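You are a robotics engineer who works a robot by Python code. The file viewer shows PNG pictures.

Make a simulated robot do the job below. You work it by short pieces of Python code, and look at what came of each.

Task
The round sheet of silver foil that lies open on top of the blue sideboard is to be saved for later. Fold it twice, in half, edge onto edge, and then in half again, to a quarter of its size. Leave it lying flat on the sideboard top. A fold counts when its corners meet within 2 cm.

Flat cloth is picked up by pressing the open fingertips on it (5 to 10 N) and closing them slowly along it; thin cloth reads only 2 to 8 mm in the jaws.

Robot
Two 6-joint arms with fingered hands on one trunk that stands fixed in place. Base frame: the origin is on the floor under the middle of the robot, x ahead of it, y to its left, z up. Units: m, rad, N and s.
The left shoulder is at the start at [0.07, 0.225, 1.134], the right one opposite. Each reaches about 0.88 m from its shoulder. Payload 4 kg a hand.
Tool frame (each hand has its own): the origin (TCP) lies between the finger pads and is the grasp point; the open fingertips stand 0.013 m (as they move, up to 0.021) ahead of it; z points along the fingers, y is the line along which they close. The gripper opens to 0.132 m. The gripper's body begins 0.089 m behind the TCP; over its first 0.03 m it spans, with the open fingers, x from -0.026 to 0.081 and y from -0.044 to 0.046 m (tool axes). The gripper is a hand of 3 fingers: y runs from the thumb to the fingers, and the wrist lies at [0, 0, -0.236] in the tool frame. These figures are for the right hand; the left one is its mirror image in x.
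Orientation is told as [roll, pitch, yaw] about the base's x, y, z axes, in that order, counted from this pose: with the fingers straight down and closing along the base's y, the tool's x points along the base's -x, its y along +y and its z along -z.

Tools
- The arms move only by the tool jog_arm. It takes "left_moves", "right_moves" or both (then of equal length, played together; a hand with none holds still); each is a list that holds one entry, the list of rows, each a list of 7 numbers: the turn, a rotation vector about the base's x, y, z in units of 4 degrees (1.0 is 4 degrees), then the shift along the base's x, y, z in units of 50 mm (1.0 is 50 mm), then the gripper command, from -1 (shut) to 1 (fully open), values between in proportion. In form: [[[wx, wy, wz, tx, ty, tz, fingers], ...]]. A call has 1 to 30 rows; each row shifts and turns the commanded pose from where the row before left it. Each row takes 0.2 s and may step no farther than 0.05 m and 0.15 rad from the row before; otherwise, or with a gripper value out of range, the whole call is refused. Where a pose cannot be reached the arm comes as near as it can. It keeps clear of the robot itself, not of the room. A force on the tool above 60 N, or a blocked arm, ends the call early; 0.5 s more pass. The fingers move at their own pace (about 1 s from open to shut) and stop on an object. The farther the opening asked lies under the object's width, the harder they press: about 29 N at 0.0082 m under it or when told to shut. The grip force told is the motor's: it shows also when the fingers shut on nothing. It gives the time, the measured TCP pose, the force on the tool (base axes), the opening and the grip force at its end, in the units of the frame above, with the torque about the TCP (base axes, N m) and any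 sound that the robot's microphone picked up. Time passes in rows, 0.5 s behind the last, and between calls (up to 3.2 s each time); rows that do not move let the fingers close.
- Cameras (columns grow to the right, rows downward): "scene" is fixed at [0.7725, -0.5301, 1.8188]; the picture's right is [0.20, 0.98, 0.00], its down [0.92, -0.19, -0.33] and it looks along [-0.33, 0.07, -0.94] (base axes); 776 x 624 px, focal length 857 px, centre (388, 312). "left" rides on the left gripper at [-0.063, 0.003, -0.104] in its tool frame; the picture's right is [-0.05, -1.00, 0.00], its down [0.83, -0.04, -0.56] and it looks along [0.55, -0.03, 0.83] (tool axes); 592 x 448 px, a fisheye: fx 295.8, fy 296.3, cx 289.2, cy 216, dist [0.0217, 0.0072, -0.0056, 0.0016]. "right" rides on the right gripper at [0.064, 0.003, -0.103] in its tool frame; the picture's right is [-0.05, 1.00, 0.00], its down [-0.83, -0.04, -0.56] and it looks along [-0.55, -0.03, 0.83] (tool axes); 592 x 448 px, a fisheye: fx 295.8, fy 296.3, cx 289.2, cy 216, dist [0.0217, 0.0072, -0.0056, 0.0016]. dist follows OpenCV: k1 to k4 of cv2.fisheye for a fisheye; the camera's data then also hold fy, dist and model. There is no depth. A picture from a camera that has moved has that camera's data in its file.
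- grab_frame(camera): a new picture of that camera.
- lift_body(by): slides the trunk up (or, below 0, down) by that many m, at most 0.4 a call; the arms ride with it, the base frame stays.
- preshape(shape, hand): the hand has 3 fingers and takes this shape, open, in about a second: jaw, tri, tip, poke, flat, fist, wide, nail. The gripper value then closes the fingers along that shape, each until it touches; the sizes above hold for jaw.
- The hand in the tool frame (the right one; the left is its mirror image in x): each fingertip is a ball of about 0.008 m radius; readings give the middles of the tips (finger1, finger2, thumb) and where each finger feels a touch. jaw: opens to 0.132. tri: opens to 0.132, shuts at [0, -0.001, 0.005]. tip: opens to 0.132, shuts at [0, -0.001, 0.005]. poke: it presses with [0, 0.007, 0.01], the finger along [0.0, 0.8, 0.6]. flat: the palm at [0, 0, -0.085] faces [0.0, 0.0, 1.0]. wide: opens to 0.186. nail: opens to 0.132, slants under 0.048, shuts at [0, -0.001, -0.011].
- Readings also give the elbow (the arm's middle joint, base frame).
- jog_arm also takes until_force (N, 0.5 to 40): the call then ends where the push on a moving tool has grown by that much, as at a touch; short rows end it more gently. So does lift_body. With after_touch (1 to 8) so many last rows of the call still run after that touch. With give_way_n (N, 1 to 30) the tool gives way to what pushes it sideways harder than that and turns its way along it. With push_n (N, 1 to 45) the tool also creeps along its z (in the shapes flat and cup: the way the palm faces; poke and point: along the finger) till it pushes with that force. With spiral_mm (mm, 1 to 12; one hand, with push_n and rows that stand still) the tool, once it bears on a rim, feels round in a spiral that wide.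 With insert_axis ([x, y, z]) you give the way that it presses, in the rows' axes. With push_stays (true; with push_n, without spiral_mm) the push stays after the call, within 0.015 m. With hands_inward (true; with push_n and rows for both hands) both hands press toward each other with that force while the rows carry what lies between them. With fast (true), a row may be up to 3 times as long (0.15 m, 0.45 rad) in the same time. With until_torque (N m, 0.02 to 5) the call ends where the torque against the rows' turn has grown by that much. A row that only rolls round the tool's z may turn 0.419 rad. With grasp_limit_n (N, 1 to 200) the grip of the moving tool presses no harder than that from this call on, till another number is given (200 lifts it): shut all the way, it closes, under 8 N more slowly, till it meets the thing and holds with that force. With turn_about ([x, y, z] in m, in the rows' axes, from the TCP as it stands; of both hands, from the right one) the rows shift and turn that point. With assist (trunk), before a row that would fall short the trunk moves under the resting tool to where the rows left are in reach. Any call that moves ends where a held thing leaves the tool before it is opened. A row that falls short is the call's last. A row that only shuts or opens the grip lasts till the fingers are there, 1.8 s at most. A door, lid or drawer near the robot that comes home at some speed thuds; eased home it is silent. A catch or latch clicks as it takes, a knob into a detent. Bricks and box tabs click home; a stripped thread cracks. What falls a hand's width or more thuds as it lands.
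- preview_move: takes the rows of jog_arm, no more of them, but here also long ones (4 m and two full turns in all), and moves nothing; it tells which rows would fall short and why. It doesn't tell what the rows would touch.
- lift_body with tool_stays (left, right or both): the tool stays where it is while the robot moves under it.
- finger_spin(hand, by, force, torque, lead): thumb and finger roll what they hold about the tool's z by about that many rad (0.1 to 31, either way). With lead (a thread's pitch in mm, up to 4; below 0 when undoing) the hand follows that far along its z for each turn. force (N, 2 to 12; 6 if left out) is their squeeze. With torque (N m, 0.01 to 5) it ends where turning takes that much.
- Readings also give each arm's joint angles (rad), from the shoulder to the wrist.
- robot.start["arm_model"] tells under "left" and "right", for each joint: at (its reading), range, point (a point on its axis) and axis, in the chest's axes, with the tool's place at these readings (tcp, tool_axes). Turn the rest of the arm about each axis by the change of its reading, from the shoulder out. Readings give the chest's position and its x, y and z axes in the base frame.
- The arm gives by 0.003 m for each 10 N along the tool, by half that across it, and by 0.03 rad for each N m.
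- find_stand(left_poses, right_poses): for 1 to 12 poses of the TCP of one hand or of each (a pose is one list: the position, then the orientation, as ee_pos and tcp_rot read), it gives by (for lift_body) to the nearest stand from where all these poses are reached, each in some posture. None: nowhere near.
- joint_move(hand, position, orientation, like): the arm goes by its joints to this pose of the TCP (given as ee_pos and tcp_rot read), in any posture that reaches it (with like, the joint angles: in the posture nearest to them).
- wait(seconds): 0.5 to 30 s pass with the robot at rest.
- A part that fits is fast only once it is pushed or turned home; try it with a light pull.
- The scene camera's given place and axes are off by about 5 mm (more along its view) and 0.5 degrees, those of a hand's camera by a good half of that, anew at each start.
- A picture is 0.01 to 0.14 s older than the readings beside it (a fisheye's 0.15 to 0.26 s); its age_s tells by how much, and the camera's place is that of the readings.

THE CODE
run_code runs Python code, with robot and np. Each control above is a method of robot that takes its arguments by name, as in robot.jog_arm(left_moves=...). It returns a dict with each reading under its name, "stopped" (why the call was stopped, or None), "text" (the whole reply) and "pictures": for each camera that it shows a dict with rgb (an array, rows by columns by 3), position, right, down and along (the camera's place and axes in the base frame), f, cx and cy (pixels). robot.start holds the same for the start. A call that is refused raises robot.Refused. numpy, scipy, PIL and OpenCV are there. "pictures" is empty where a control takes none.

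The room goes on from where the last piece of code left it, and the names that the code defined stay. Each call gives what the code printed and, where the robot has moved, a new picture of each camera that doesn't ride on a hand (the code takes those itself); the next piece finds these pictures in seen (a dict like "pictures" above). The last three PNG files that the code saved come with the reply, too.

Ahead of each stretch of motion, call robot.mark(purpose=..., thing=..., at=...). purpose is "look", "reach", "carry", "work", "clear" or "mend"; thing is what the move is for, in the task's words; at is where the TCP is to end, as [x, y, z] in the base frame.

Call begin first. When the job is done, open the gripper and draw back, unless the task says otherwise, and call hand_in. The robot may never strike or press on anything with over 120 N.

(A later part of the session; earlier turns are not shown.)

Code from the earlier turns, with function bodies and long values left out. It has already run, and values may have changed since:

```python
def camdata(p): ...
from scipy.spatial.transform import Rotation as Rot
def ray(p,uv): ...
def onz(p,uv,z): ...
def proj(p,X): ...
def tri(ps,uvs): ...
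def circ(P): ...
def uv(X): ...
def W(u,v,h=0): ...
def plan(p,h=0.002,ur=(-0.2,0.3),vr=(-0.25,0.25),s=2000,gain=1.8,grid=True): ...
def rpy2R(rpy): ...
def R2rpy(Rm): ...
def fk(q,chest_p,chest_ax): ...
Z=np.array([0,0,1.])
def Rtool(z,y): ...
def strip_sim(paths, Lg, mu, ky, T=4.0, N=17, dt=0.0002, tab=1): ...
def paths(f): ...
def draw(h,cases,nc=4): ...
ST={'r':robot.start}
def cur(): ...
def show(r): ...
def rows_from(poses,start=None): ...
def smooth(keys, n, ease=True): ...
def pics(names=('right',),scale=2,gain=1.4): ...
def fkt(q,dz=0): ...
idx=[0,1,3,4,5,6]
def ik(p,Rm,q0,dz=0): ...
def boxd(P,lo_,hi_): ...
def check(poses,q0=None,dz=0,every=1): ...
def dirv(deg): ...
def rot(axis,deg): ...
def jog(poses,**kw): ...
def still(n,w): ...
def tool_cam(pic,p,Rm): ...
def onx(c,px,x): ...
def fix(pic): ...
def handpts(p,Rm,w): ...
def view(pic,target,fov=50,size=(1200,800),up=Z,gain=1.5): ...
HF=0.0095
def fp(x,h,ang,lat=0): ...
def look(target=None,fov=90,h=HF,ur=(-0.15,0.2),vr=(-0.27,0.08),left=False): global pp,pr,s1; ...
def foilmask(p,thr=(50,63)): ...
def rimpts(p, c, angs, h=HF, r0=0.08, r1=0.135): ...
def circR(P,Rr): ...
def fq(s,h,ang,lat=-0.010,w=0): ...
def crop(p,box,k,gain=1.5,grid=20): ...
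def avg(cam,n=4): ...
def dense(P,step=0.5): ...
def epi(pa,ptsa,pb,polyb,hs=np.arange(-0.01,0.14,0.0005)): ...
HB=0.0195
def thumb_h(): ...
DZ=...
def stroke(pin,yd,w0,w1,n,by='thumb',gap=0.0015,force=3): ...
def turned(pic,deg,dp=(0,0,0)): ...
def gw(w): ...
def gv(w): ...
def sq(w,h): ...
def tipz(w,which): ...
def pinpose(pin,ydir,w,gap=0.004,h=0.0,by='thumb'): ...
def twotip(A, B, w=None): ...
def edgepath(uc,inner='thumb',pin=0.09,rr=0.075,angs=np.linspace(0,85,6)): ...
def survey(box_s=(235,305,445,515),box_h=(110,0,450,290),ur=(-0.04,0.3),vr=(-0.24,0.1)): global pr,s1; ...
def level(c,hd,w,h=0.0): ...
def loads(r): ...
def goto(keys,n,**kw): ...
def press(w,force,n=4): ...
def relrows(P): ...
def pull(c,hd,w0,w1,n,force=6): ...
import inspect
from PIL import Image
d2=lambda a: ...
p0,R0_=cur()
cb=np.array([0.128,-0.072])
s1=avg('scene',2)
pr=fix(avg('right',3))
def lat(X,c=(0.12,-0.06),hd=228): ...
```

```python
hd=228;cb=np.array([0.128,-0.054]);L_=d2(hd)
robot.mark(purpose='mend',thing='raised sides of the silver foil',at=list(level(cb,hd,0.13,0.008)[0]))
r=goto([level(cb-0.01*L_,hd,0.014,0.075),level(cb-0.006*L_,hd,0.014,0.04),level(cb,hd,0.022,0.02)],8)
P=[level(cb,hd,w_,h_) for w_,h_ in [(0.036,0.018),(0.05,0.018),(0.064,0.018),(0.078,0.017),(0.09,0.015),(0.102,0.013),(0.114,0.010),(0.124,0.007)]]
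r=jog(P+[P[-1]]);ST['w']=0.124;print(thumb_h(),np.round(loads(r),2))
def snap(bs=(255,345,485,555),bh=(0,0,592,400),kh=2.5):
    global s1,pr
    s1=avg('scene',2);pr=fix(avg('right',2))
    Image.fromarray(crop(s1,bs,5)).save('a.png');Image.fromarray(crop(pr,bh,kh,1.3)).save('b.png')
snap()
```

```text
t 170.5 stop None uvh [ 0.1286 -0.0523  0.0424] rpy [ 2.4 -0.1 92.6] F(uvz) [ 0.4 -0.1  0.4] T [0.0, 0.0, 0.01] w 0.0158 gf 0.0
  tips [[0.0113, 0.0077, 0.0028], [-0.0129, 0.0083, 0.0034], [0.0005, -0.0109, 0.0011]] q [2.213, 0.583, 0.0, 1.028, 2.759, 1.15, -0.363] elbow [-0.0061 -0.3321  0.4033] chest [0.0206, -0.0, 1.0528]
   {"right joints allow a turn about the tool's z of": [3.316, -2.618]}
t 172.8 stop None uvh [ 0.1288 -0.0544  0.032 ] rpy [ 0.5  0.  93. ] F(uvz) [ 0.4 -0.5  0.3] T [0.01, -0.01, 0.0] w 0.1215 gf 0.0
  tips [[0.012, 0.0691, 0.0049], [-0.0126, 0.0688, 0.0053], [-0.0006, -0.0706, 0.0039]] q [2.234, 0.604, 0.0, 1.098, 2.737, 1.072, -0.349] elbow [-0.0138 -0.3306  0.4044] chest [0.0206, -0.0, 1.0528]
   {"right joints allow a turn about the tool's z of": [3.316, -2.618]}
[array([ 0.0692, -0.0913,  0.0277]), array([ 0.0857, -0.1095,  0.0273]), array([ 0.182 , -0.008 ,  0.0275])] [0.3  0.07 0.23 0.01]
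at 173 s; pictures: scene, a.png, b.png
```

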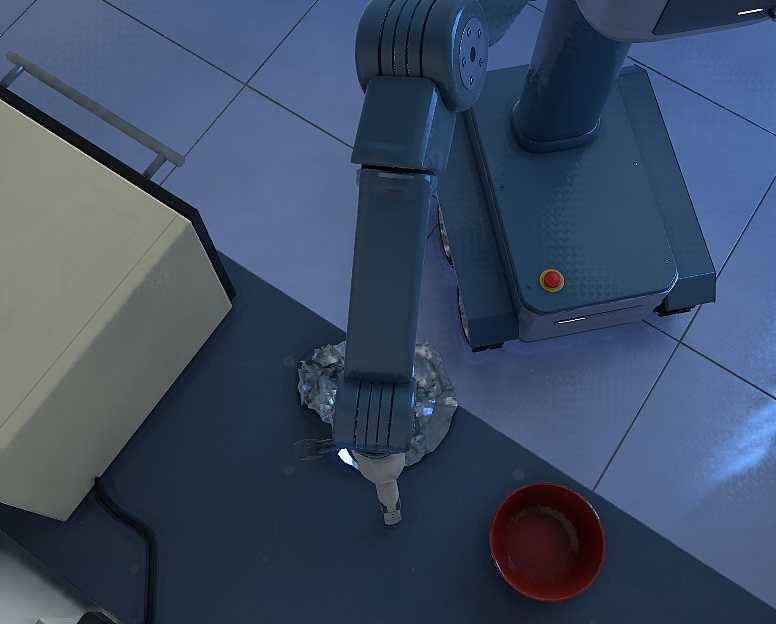

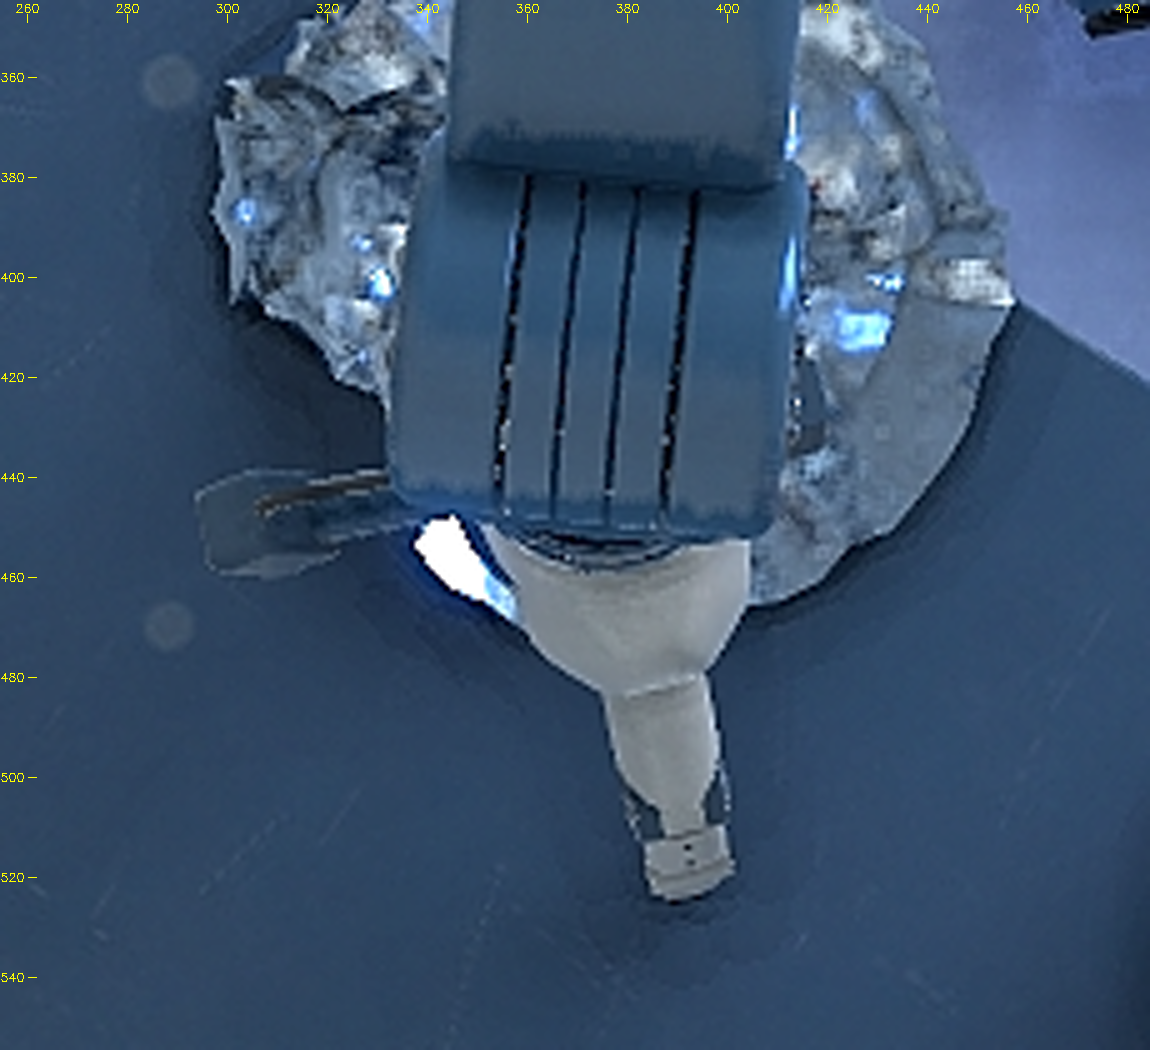

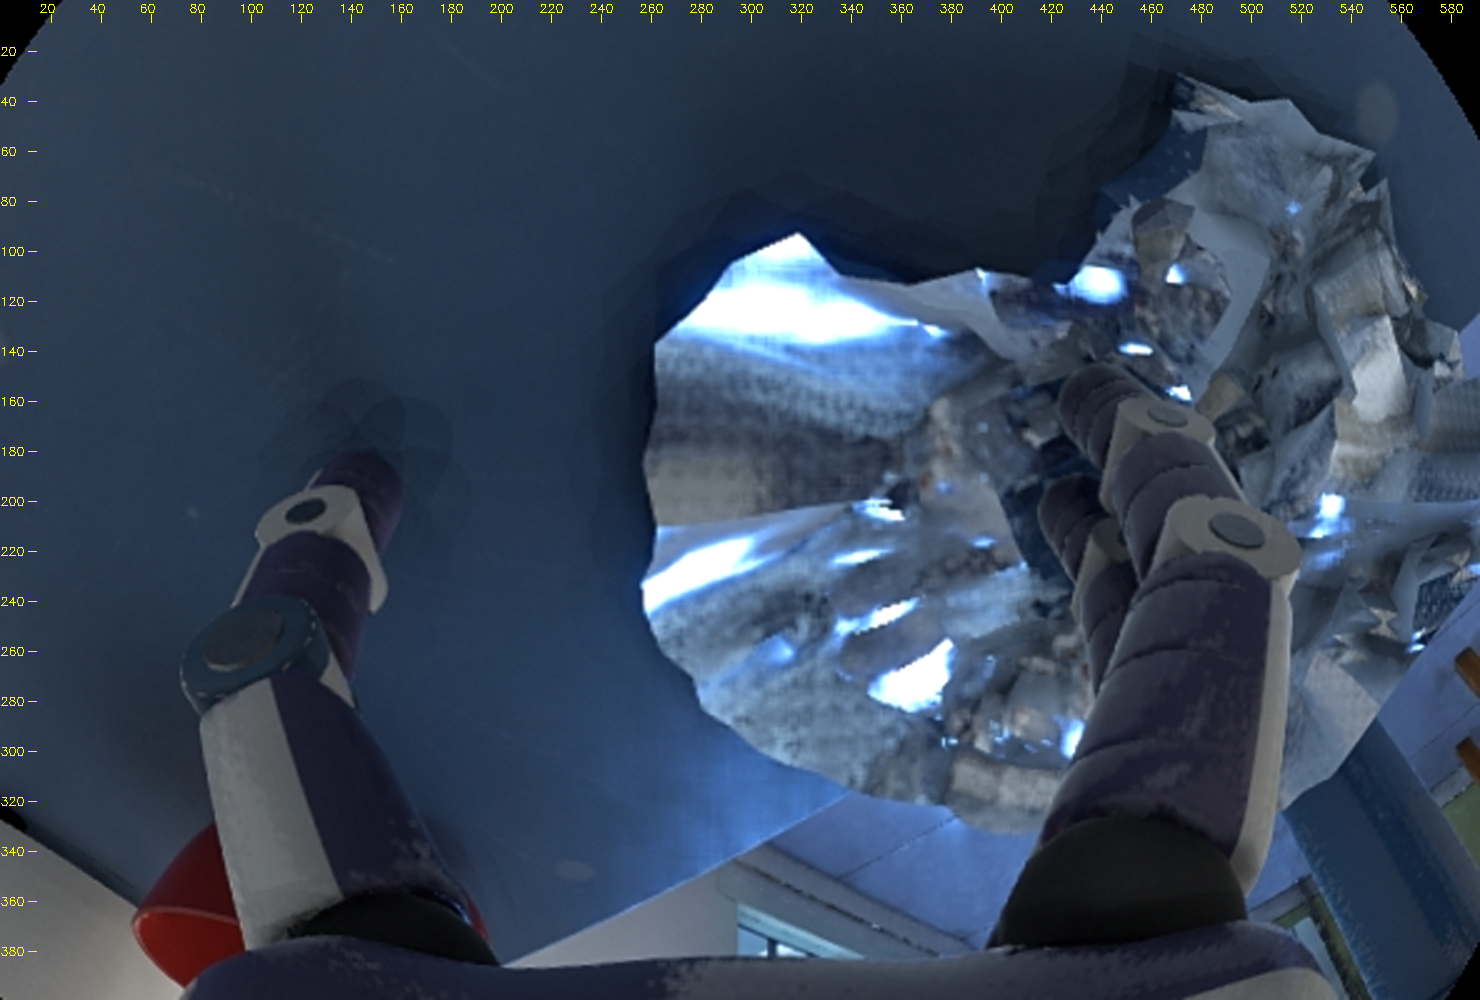

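```python
s1=avg('scene',3);pr=fix(avg('right',3))
Image.fromarray(crop(s1,(270,290,480,490),5)).save('a.png')
im,_=view(pr,W(0.07,-0.115,0.02),fov=95,size=(1300,1000));Image.fromarray(im).save('b.png')
Image.fromarray(np.hstack([plan(s1,h=HF,ur=(-0.06,0.24),vr=(-0.25,0.03),s=2600,gain=1.6),plan(pr,h=HF,ur=(-0.06,0.24),vr=(-0.25,0.03),s=2600,gain=1.3)])).save('c.png')
```

```text
at 173 s; pictures: a.png, b.png, c.png
```

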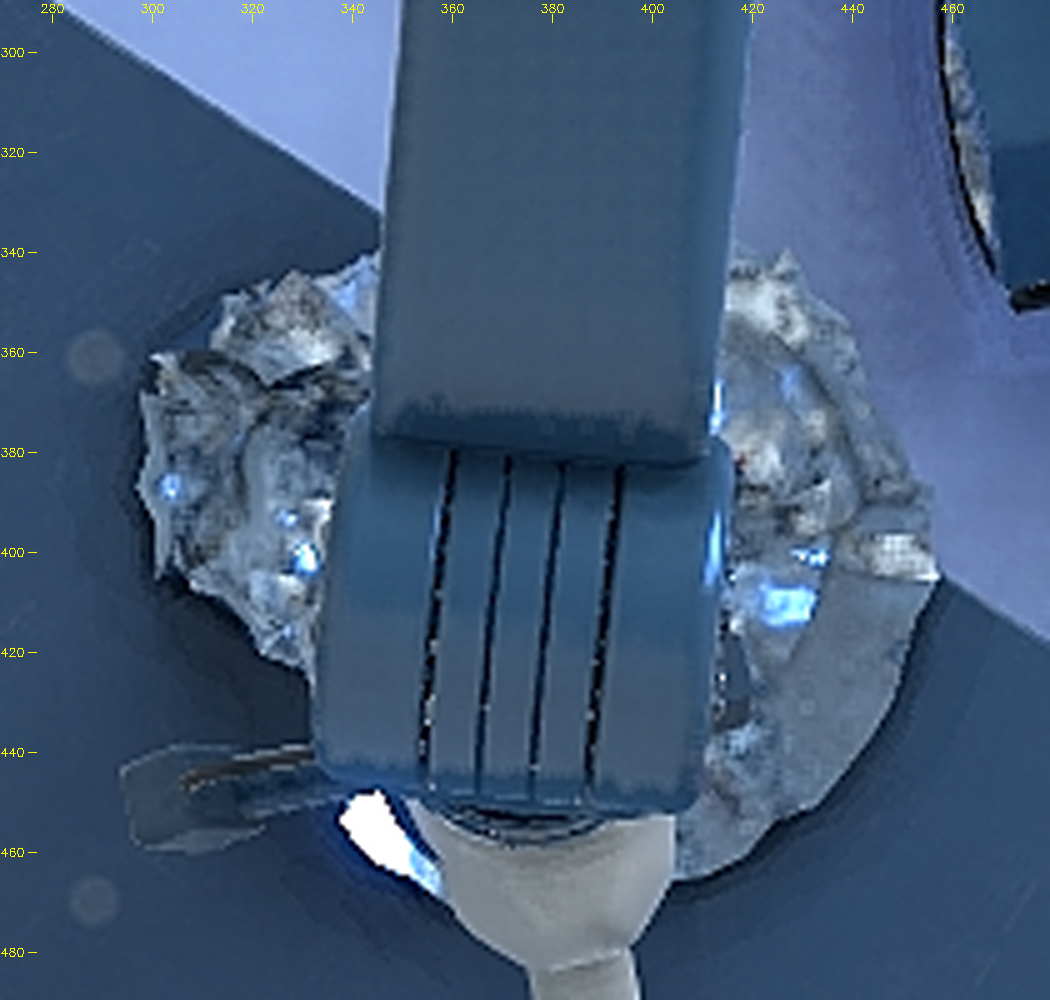

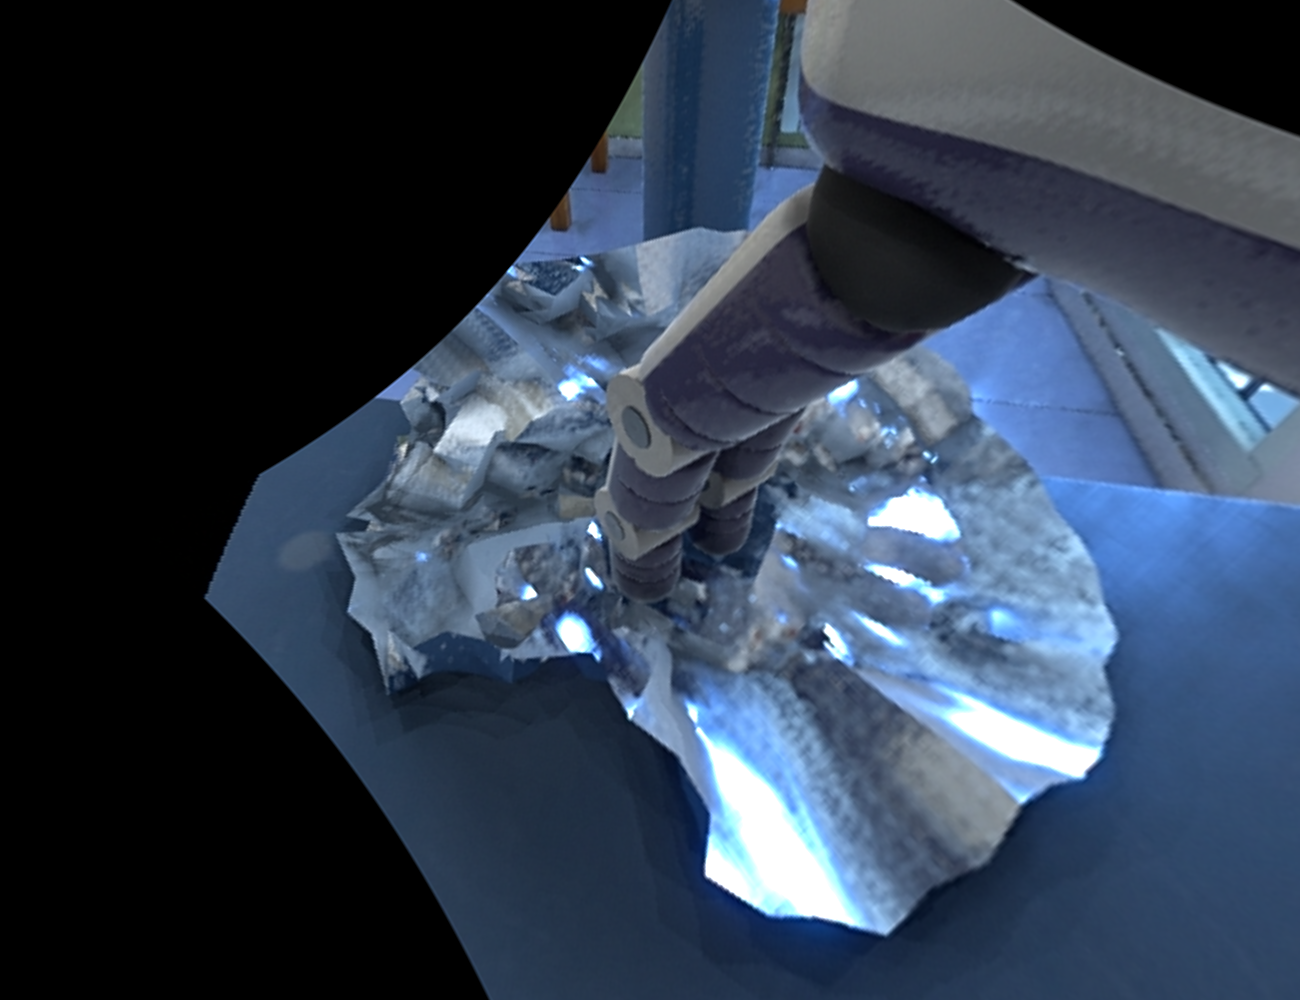

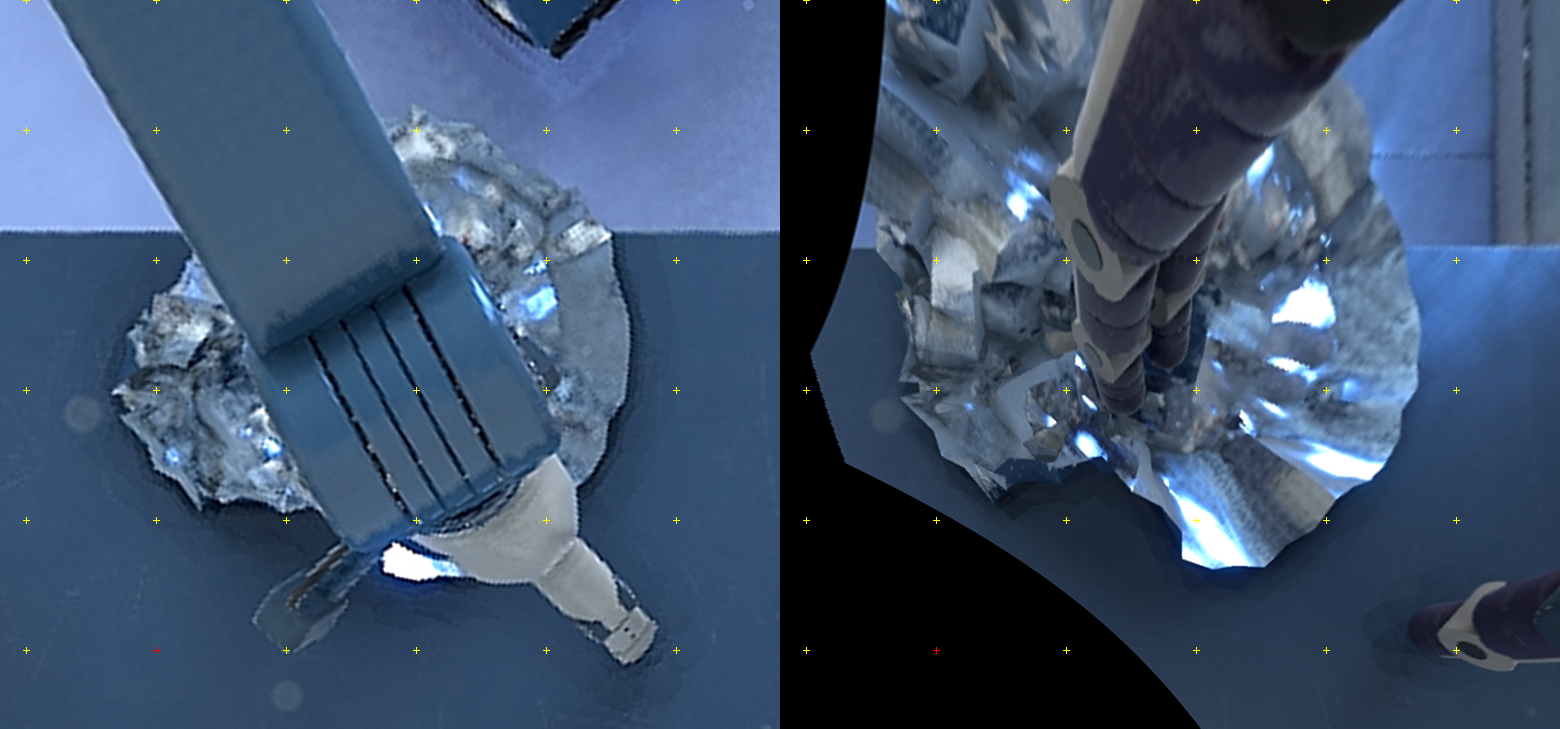

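```python
w=0.1215;pin0=np.array([0.0775,-0.1005]);pin1=np.array([0.118,-0.055])
y_=dirv(228)
robot.mark(purpose='mend',thing='silver foil, back from the edge',at=list(pinpose(pin1,y_,w,gap=0.014,by='fingers')[0]))
P=[pinpose(pin0+(pin1-pin0)*t,y_,w,gap=0.014,by='fingers') for t in (0.5*np.linspace(0,1,8)+0.25*(1-np.cos(np.pi*np.linspace(0,1,8))))]
check(P,dz=DZ,every=3)
ST['w']=0.124
Pd=pinpose(pin0,y_,w,gap=0.014,h=0.0005,by='fingers')
r=goto([(Pd[0],Pd[1],0.124)],3);print(thumb_h(),np.round(loads(r),2))
P=[(a,b,0.124) for a,b,_ in P]
print(robot.preview_move(right_moves=[relrows(P)])['text'])
r=robot.jog_arm(right_moves=[still(2,0.124)+relrows(P)],push_n=2.5);show(r);print(thumb_h(),np.round(loads(r),2))
snap()
```

```text
0 [ 0.1288 -0.0543  0.0308] [ 2.32  0.66  1.22  2.68  0.94 -0.31] err 0.0 0.0 elb [-0.02 -0.32  0.41] wr [ 0.11 -0.07  0.27] oven 0.197
3 [ 0.1453 -0.0357  0.0308] [ 2.21  0.6   1.07  2.79  0.99 -0.38] err 0.0 0.0 elb [ 0.01 -0.31  0.39] wr [ 0.13 -0.05  0.27] oven 0.211
6 [ 0.1654 -0.0132  0.0308] [ 2.12  0.54  0.92  2.86  1.02 -0.4 ] err 0.0037 0.031 elb [ 0.03 -0.31  0.38] wr [ 0.15 -0.04  0.27] oven 0.227
7 [ 0.1693 -0.0088  0.0308] [ 2.11  0.53  0.91  2.86  1.02 -0.4 ] err 0.0052 0.044 elb [ 0.03 -0.31  0.37] wr [ 0.15 -0.04  0.27] oven 0.231
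t 173.8 stop None uvh [ 0.129  -0.0542  0.032 ] rpy [-5.6  0.1 92.4] F(uvz) [1.4 0.8 0.4] T [0.03, 0.01, 0.01] w 0.122 gf 0.1
  tips [[0.012, 0.0691, 0.0049], [-0.012, 0.0697, 0.0048], [-0.0006, -0.0706, 0.0039]] q [2.323, 0.665, 0.0, 1.229, 2.669, 0.927, -0.307] elbow [-0.0413 -0.3383  0.4198] chest [0.0204, -0.0001, 1.0528]
   {"right joints allow a turn about the tool's z of": [3.316, -2.618]}
[array([ 0.0704, -0.0911,  0.0205]), array([ 0.086 , -0.1093,  0.0204]), array([ 0.1818, -0.0072,  0.035 ])] [ 0.4   0.26  0.14 -0.01]
right hand would fall short: row 4, 5, 6 (row 4: joint 4 at its end (1 is at the shoulder); short by 0.011 m and 0.0 rad; another posture of the arm reaches the last pose; with assist the robot looks for a place from which the rows are in reach)
right fingertips at the last pose, as now bent (base frame): [[0.587, -0.525, 0.809], [0.585, -0.501, 0.809], [0.725, -0.507, 0.824]]
t 175.5 stop None uvh [ 0.1452 -0.0365  0.0299] rpy [-5.2  0.1 92.6] F(uvz) [-0.9  0.1  0.5] T [0.03, 0.06, -0.02] w 0.1236 gf 0.0
  tips [[0.0113, 0.0701, 0.0048], [-0.012, 0.0697, 0.0048], [-0.0006, -0.0706, 0.0039]] q [2.215, 0.602, 0.0, 1.073, 2.791, 0.981, -0.379] elbow [-0.0105 -0.3304  0.4024] chest [0.0204, 0.0001, 1.0528]
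   {'right hand out of reach, approached as far as the arm can': 'row 6 (row 6: joint 4 at its end (1 is at the shoulder); short by 0.009 m and 0.0 rad)', "right joints allow a turn about the tool's z of": [3.316, -2.443]}
[array([ 0.0861, -0.0746,  0.0188]), array([ 0.102 , -0.0916,  0.0188]), array([0.1981, 0.0103, 0.0324])] [ 0.5   0.66 -0.16 -0.06]
at 175 s; pictures: scene, a.png, b.png
```

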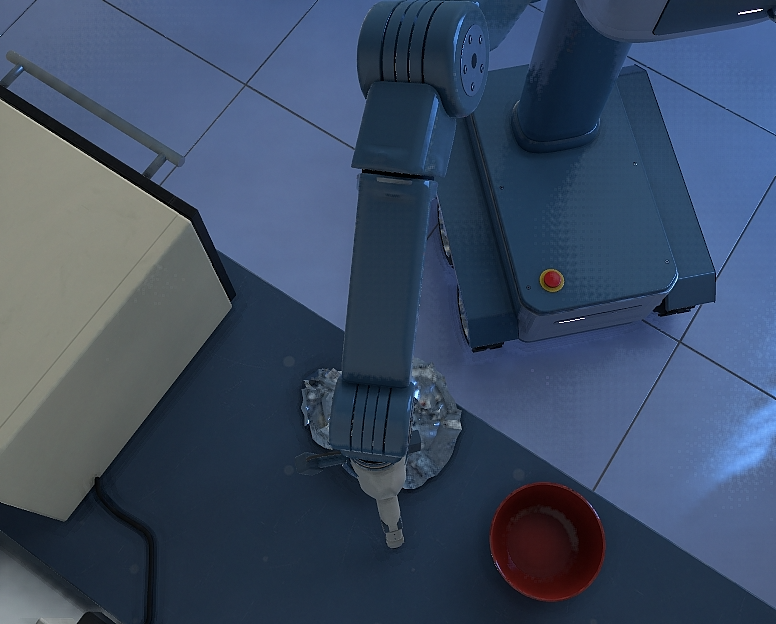

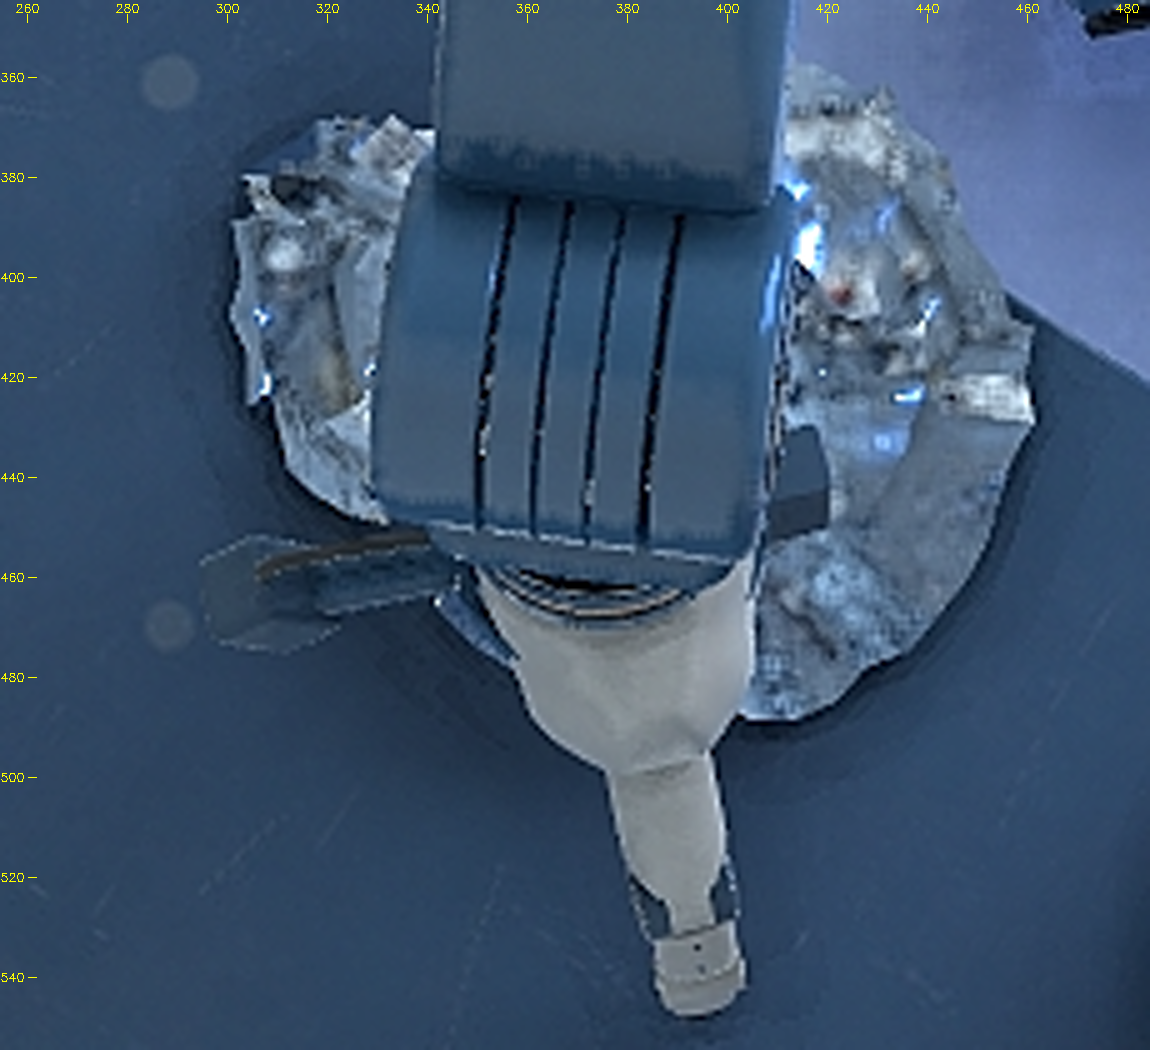

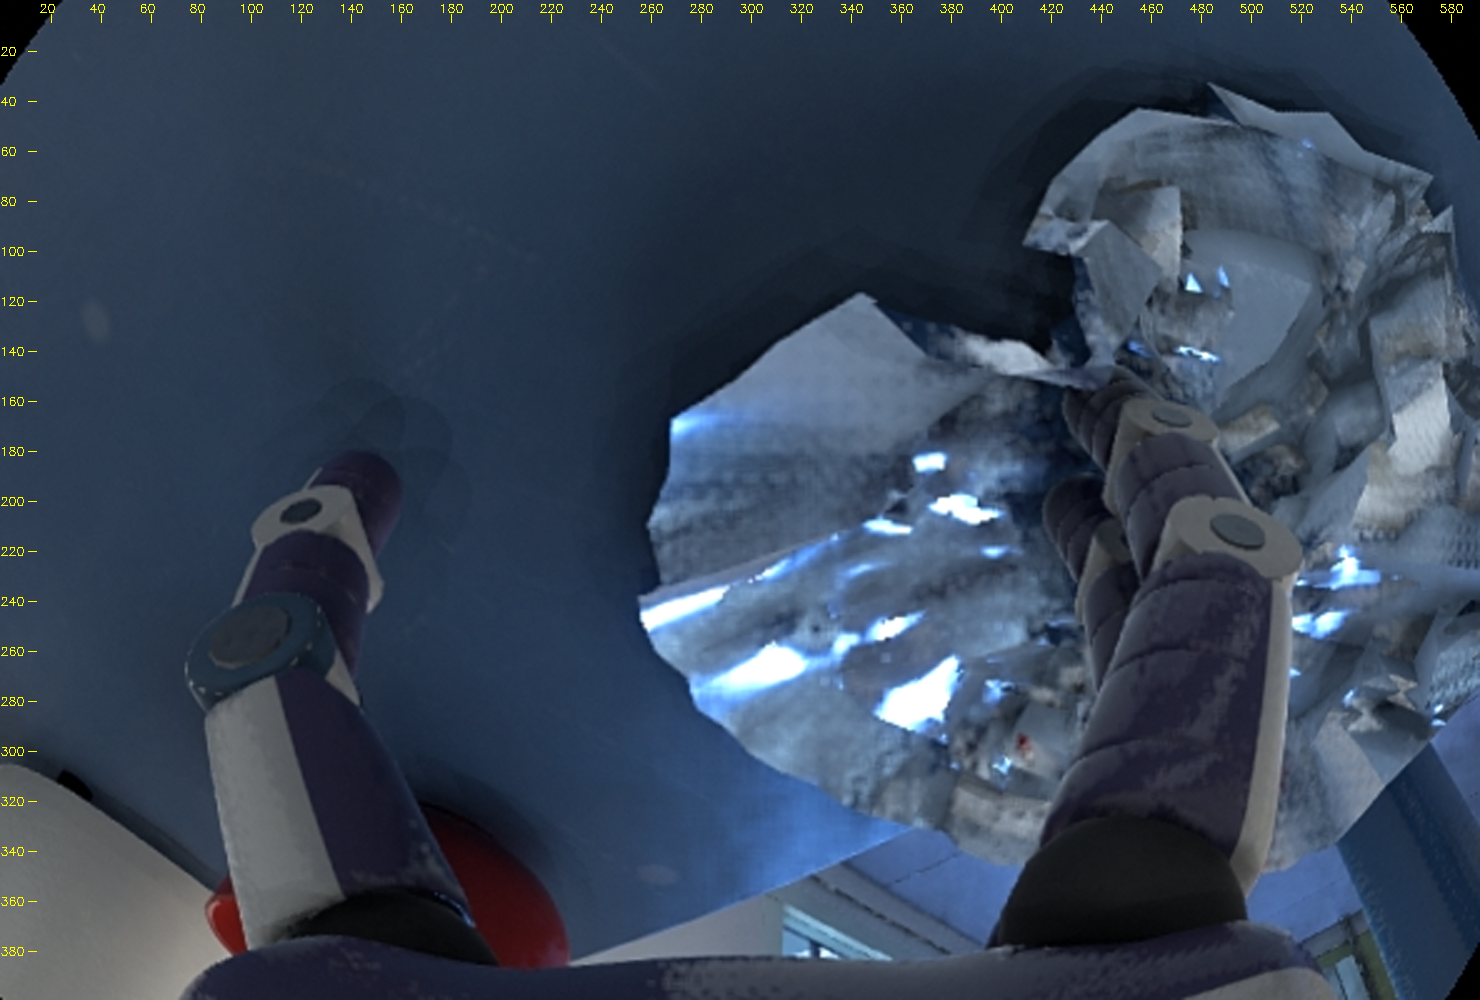

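```python
p0,R0_=cur()
robot.mark(purpose='mend',thing='pleat in the silver foil',at=list(W(0.075,-0.10,0.14)))
r=goto([(p0+0.05*Z+0.004*dirv(228),R0_,0.124),(W(0.115,-0.07,0.125),Rtool(-Z,dirv(205)),0.124),(W(0.075,-0.10,0.14),Rtool(-Z,dirv(178)),0.124)],11)
robot.grab_frame(camera='right')
snap((270,310,490,520),(110,0,470,290),4)
Image.fromarray(np.hstack([plan(s1,h=HF,ur=(-0.06,0.24),vr=(-0.25,0.03),s=2600,gain=1.6),plan(pr,h=HF,ur=(-0.06,0.24),vr=(-0.25,0.03),s=2600,gain=1.3)])).save('c.png')
```

```text
t 178.0 stop None uvh [ 0.0766 -0.0993  0.1389] rpy [-0.2  0.2 42.5] F(uvz) [ 0.5  1.1 -0.8] T [0.0, -0.02, -0.03] w 0.1236 gf 0.2
  tips [[0.0115, 0.0698, 0.006], [-0.012, 0.0697, 0.0048], [-0.0006, -0.0706, 0.0039]] q [2.686, 0.761, 0.0, 1.379, 2.429, 1.237, 0.691] elbow [-0.1131 -0.3707  0.4618] chest [0.0203, -0.0001, 1.0528]
   {"right joints allow a turn about the tool's z of": [2.269, -3.665]}
at 178 s; pictures: scene, a.png, b.png, c.png
```

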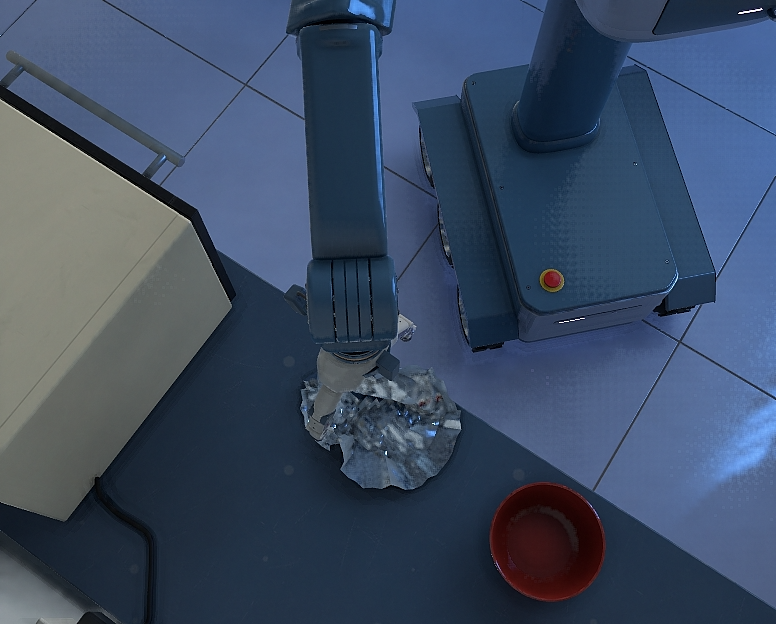

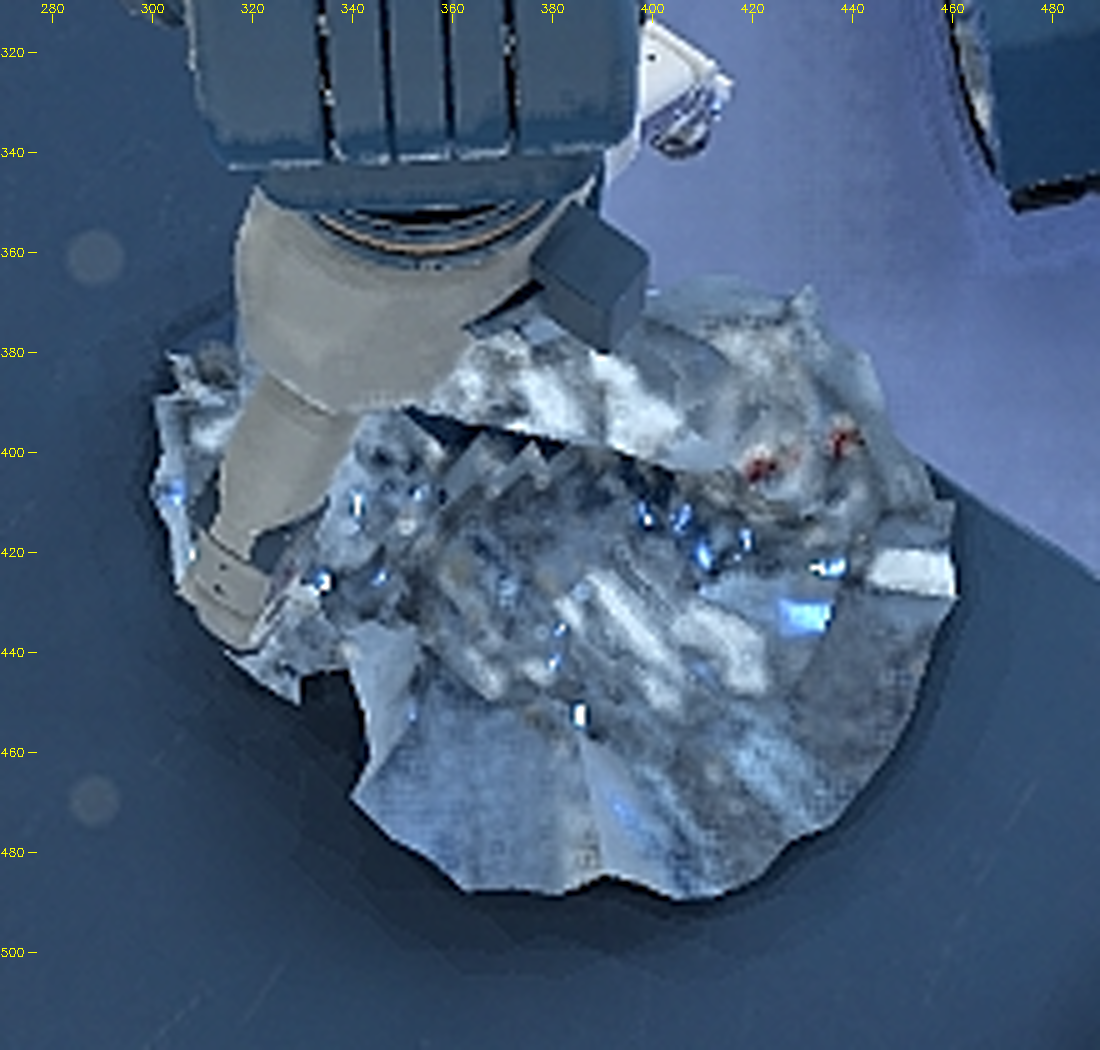

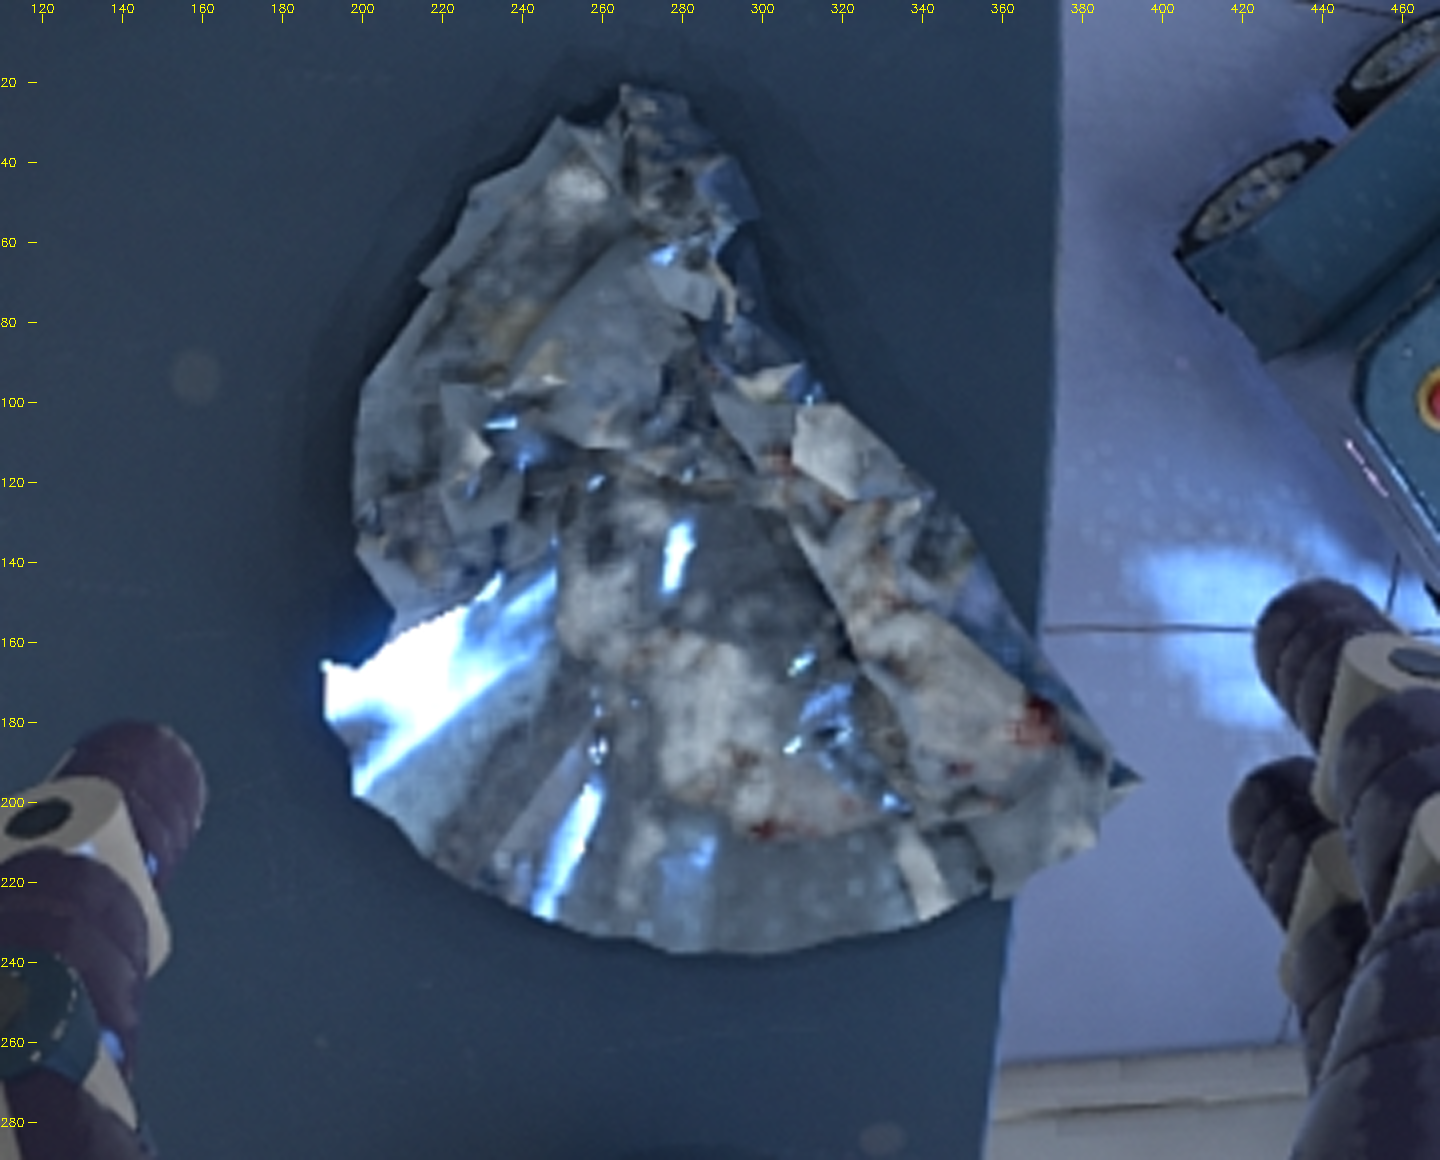

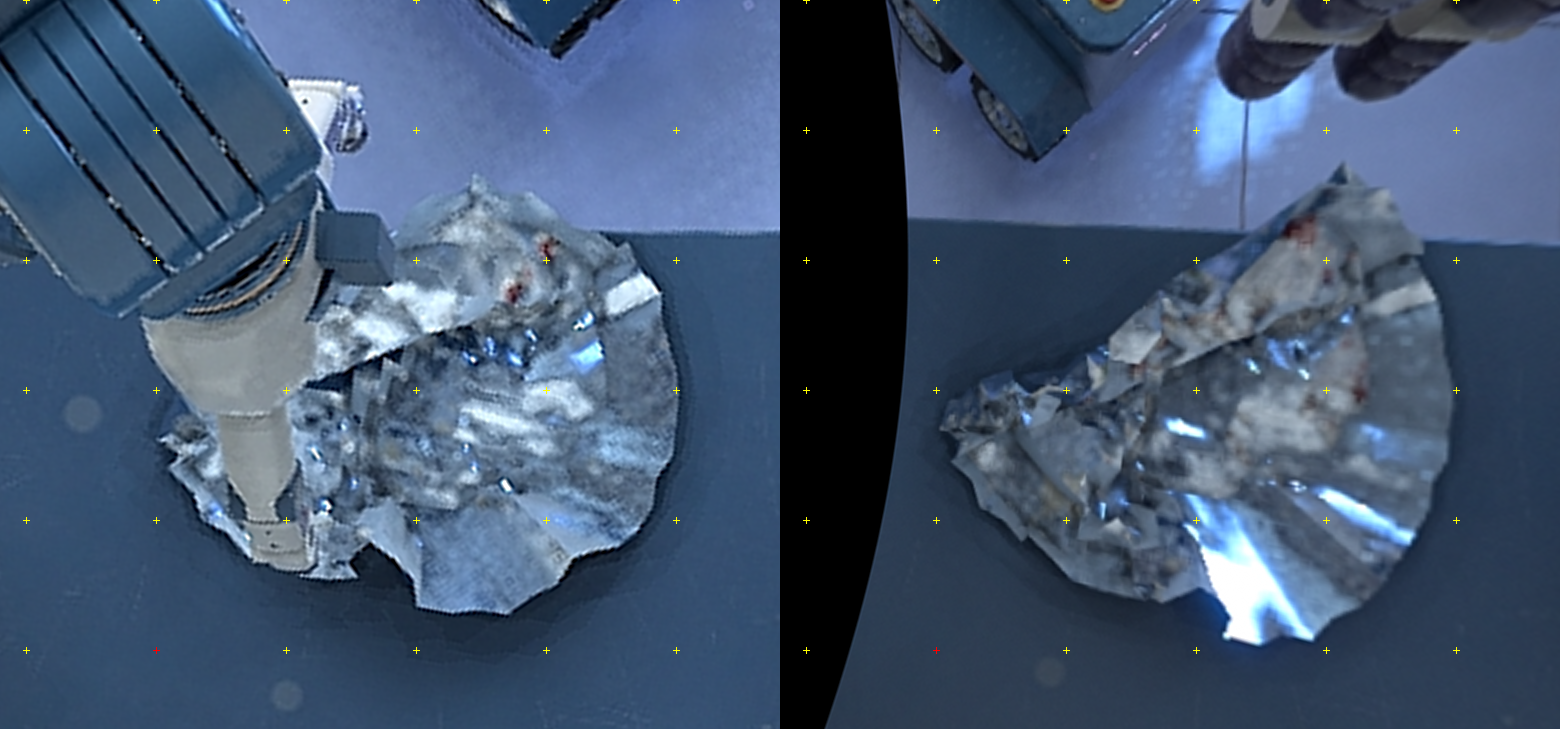

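```python
def tt(th,hd,dist,ht=0.0,hf=0.0):
    f=np.array(th)+dist*d2(hd)
    return twotip(W(th[0],th[1],HB+ht),W(f[0],f[1],HB+hf))
hd=212;t0=np.array([0.134,-0.031]);t1=np.array([0.147,-0.008])
ds=np.array([0.05,0.062,0.075,0.088,0.101,0.114,0.127,0.139,0.150,0.160,0.169,0.176])
hf=np.array([0.005,0.006,0.008,0.011,0.015,0.018,0.019,0.017,0.013,0.009,0.005,0.003])
P=[tt(t0+(t1-t0)*(i/11)**1.5,hd,d_,0,h_) for i,(d_,h_) in enumerate(zip(ds,hf))]
keys=[tt(t0-0.002*d2(32),hd,0.052,0.075,0.078),tt(t0-0.003*d2(32),hd,0.048,0.03,0.033),tt(t0,hd,0.05,0.001,0.006)]
p0,R0_=cur()
allp=smooth([(p0,R0_,ST['w'])]+keys,11)+P[1:]
print(robot.preview_move(right_moves=[rows_from(allp)])['text'])
check(allp,dz=DZ,every=3)
```

```text
right hand would fall short: row 10, 11 (row 10: joint 4 at its end (1 is at the shoulder); short by 0.008 m and 0.017 rad; another posture of the arm reaches the last pose; with assist the robot looks for a place from which the rows are in reach)
right fingertips at the last pose, as now bent (base frame): [[0.483, -0.502, 0.804], [0.489, -0.479, 0.805], [0.623, -0.523, 0.802]]
0 [ 0.083  -0.0927  0.1385] [2.64 0.73 1.33 2.48 1.24 0.6 ] err 0.0 0.0 elb [-0.08 -0.35  0.46] wr [ 0.08 -0.09  0.37] oven 0.211
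3 [ 0.108  -0.0666  0.1263] [2.43 0.62 1.09 2.67 1.29 0.23] err 0.0 0.0 elb [-0.02 -0.34  0.44] wr [ 0.11 -0.06  0.36] oven 0.225
6 [ 0.1195 -0.0542  0.0934] [ 2.26  0.58  0.94  2.76  1.32 -0.11] err 0.0 0.0 elb [ 0.01 -0.32  0.41] wr [ 0.13 -0.04  0.33] oven 0.225
9 [ 0.1205 -0.0526  0.038 ] [ 2.13  0.57  0.9   2.82  1.26 -0.14] err 0.0 0.0 elb [ 0.02 -0.31  0.38] wr [ 0.13 -0.03  0.27] oven 0.216
12 [ 0.1154 -0.0606  0.0278] [ 2.14  0.59  0.96  2.79  1.23 -0.12] err 0.0 0.0 elb [ 0.02 -0.31  0.38] wr [ 0.13 -0.04  0.26] oven 0.211
15 [ 0.1082 -0.0717  0.0327] [ 2.16  0.59  0.98  2.78  1.27 -0.11] err 0.0 0.0 elb [ 0.01 -0.31  0.38] wr [ 0.13 -0.04  0.27] oven 0.211
18 [ 0.1025 -0.08    0.0296] [ 2.28  0.65  1.17  2.67  1.13 -0.04] err 0.0 0.0 elb [-0.02 -0.32  0.4 ] wr [ 0.11 -0.06  0.26] oven 0.198
21 [ 0.1003 -0.0827  0.0177] [2.34 0.69 1.28 2.59 1.01 0.01] err 0.0 0.0 elb [-0.03 -0.32  0.41] wr [ 0.1  -0.08  0.25] oven 0.187
at 178 s; pictures: scene
```

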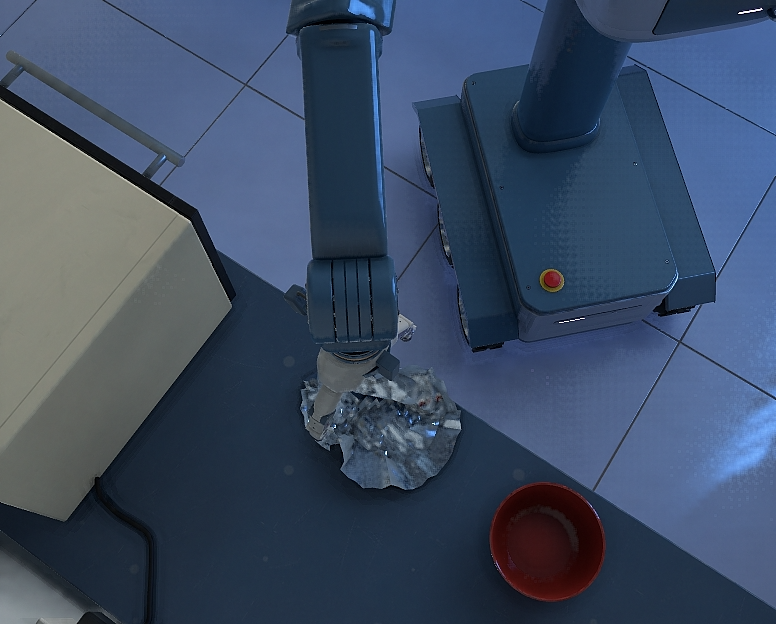

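```python
q0=np.array(ST['r']['right_joint angles'])
def lean(pose,deg,about=None):
    p,Rm,w=pose;ax=Rm[:,1];Rr=Rot.from_rotvec(ax*np.radians(deg)).as_matrix()
    c=p+Rm@np.array([0,0,0.004])
    return (c+Rr@(p-c),Rr@Rm,w)
for dz in (0.05,0,-0.08,-0.16,-0.24,-0.32):
    out=[]
    for l in (-10,0,10):
        p,Rm,w=lean(P[0],l);q,ep,er=ik(p,Rm,q0,dz);out.append((np.round(q[idx],2).tolist(),round(ep,3)))
    print(dz,out)
print(robot.start['arm_model']['right'] if False else [j['range'] for j in robot.start['arm_model']['right']['joints']] if 'joints' in robot.start['arm_model']['right'] else robot.start['arm_model']['right'])
```

```text
0.05 [([1.98, 0.63, 1.09, 2.86, 0.87, -0.16], 0.022), ([1.88, 0.55, 0.94, 2.86, 0.97, -0.12], 0.008), ([1.8, 0.47, 0.84, 2.8, 1.04, -0.04], 0.0)]
0 [([2.07, 0.65, 1.06, 2.86, 0.99, -0.17], 0.017), ([1.96, 0.56, 0.91, 2.86, 1.09, -0.14], 0.004), ([1.94, 0.49, 0.92, 2.73, 1.09, -0.02], 0.0)]
-0.08 [([2.18, 0.65, 0.99, 2.86, 1.2, -0.18], 0.011), ([2.08, 0.56, 0.86, 2.84, 1.27, -0.15], 0.0), ([2.11, 0.5, 0.96, 2.67, 1.21, -0.01], 0.0)]
-0.16 [([2.27, 0.63, 0.88, 2.86, 1.39, -0.18], 0.008), ([2.19, 0.55, 0.8, 2.81, 1.44, -0.15], 0.0), ([2.23, 0.49, 0.91, 2.66, 1.37, -0.04], 0.0)]
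-0.24 [([2.32, 0.59, 0.74, 2.86, 1.58, -0.18], 0.01), ([2.22, 0.51, 0.6, 2.83, 1.66, -0.18], 0.0), ([2.27, 0.46, 0.74, 2.67, 1.57, -0.1], 0.0)]
-0.32 [([2.35, 0.53, 0.55, 2.86, 1.77, -0.19], 0.015), ([2.13, 0.47, 0.2, 2.86, 1.94, -0.26], 0.006), ([2.1, 0.41, 0.19, 2.73, 1.93, -0.26], 0.001)]
{'at': [2.9997, 1.24425, 0.0, 1.88251, 1.83958, 1.37514, 1.86942], 'range': [[-1.15192, 2.96706], [-0.40143, 2.56563], [0.0, 0.0], [0.03491, 2.51327], [-2.86234, 2.86234], [-2.00713, 2.00713], [-3.00197, 3.00197]], 'point': [[0.0483, -0.155, 0.0014], [0.0483, -0.225, 0.0014], [0.0521, -0.3166, 0.0322], [0.0908, -0.5305, 0.1004], [0.1957, -0.528, 0.0866], [0.3971, -0.4653, 0.0404], [0.3961, -0.466, -0.0146]], 'axis': [[0.0, -1.0, 0.0], [0.9925, 0.0, -0.1225], [0.0, 0.0, 0.0], [0.116, 0.3209, 0.94], [0.9326, 0.2904, -0.2142], [-0.2987, 0.9543, -0.0063], [-0.0174, -0.0121, -0.9998]], 'slides': [False, False, False, False, False, False, False], 'tcp': [0.3929, -0.4682, -0.1959], 'tool_axes': [[-0.9998, -0.0045, 0.0174], [-0.0047, 0.9999, -0.012], [-0.0174, -0.0121, -0.9998]]}
at 178 s; pictures: none, as the robot has not moved
```

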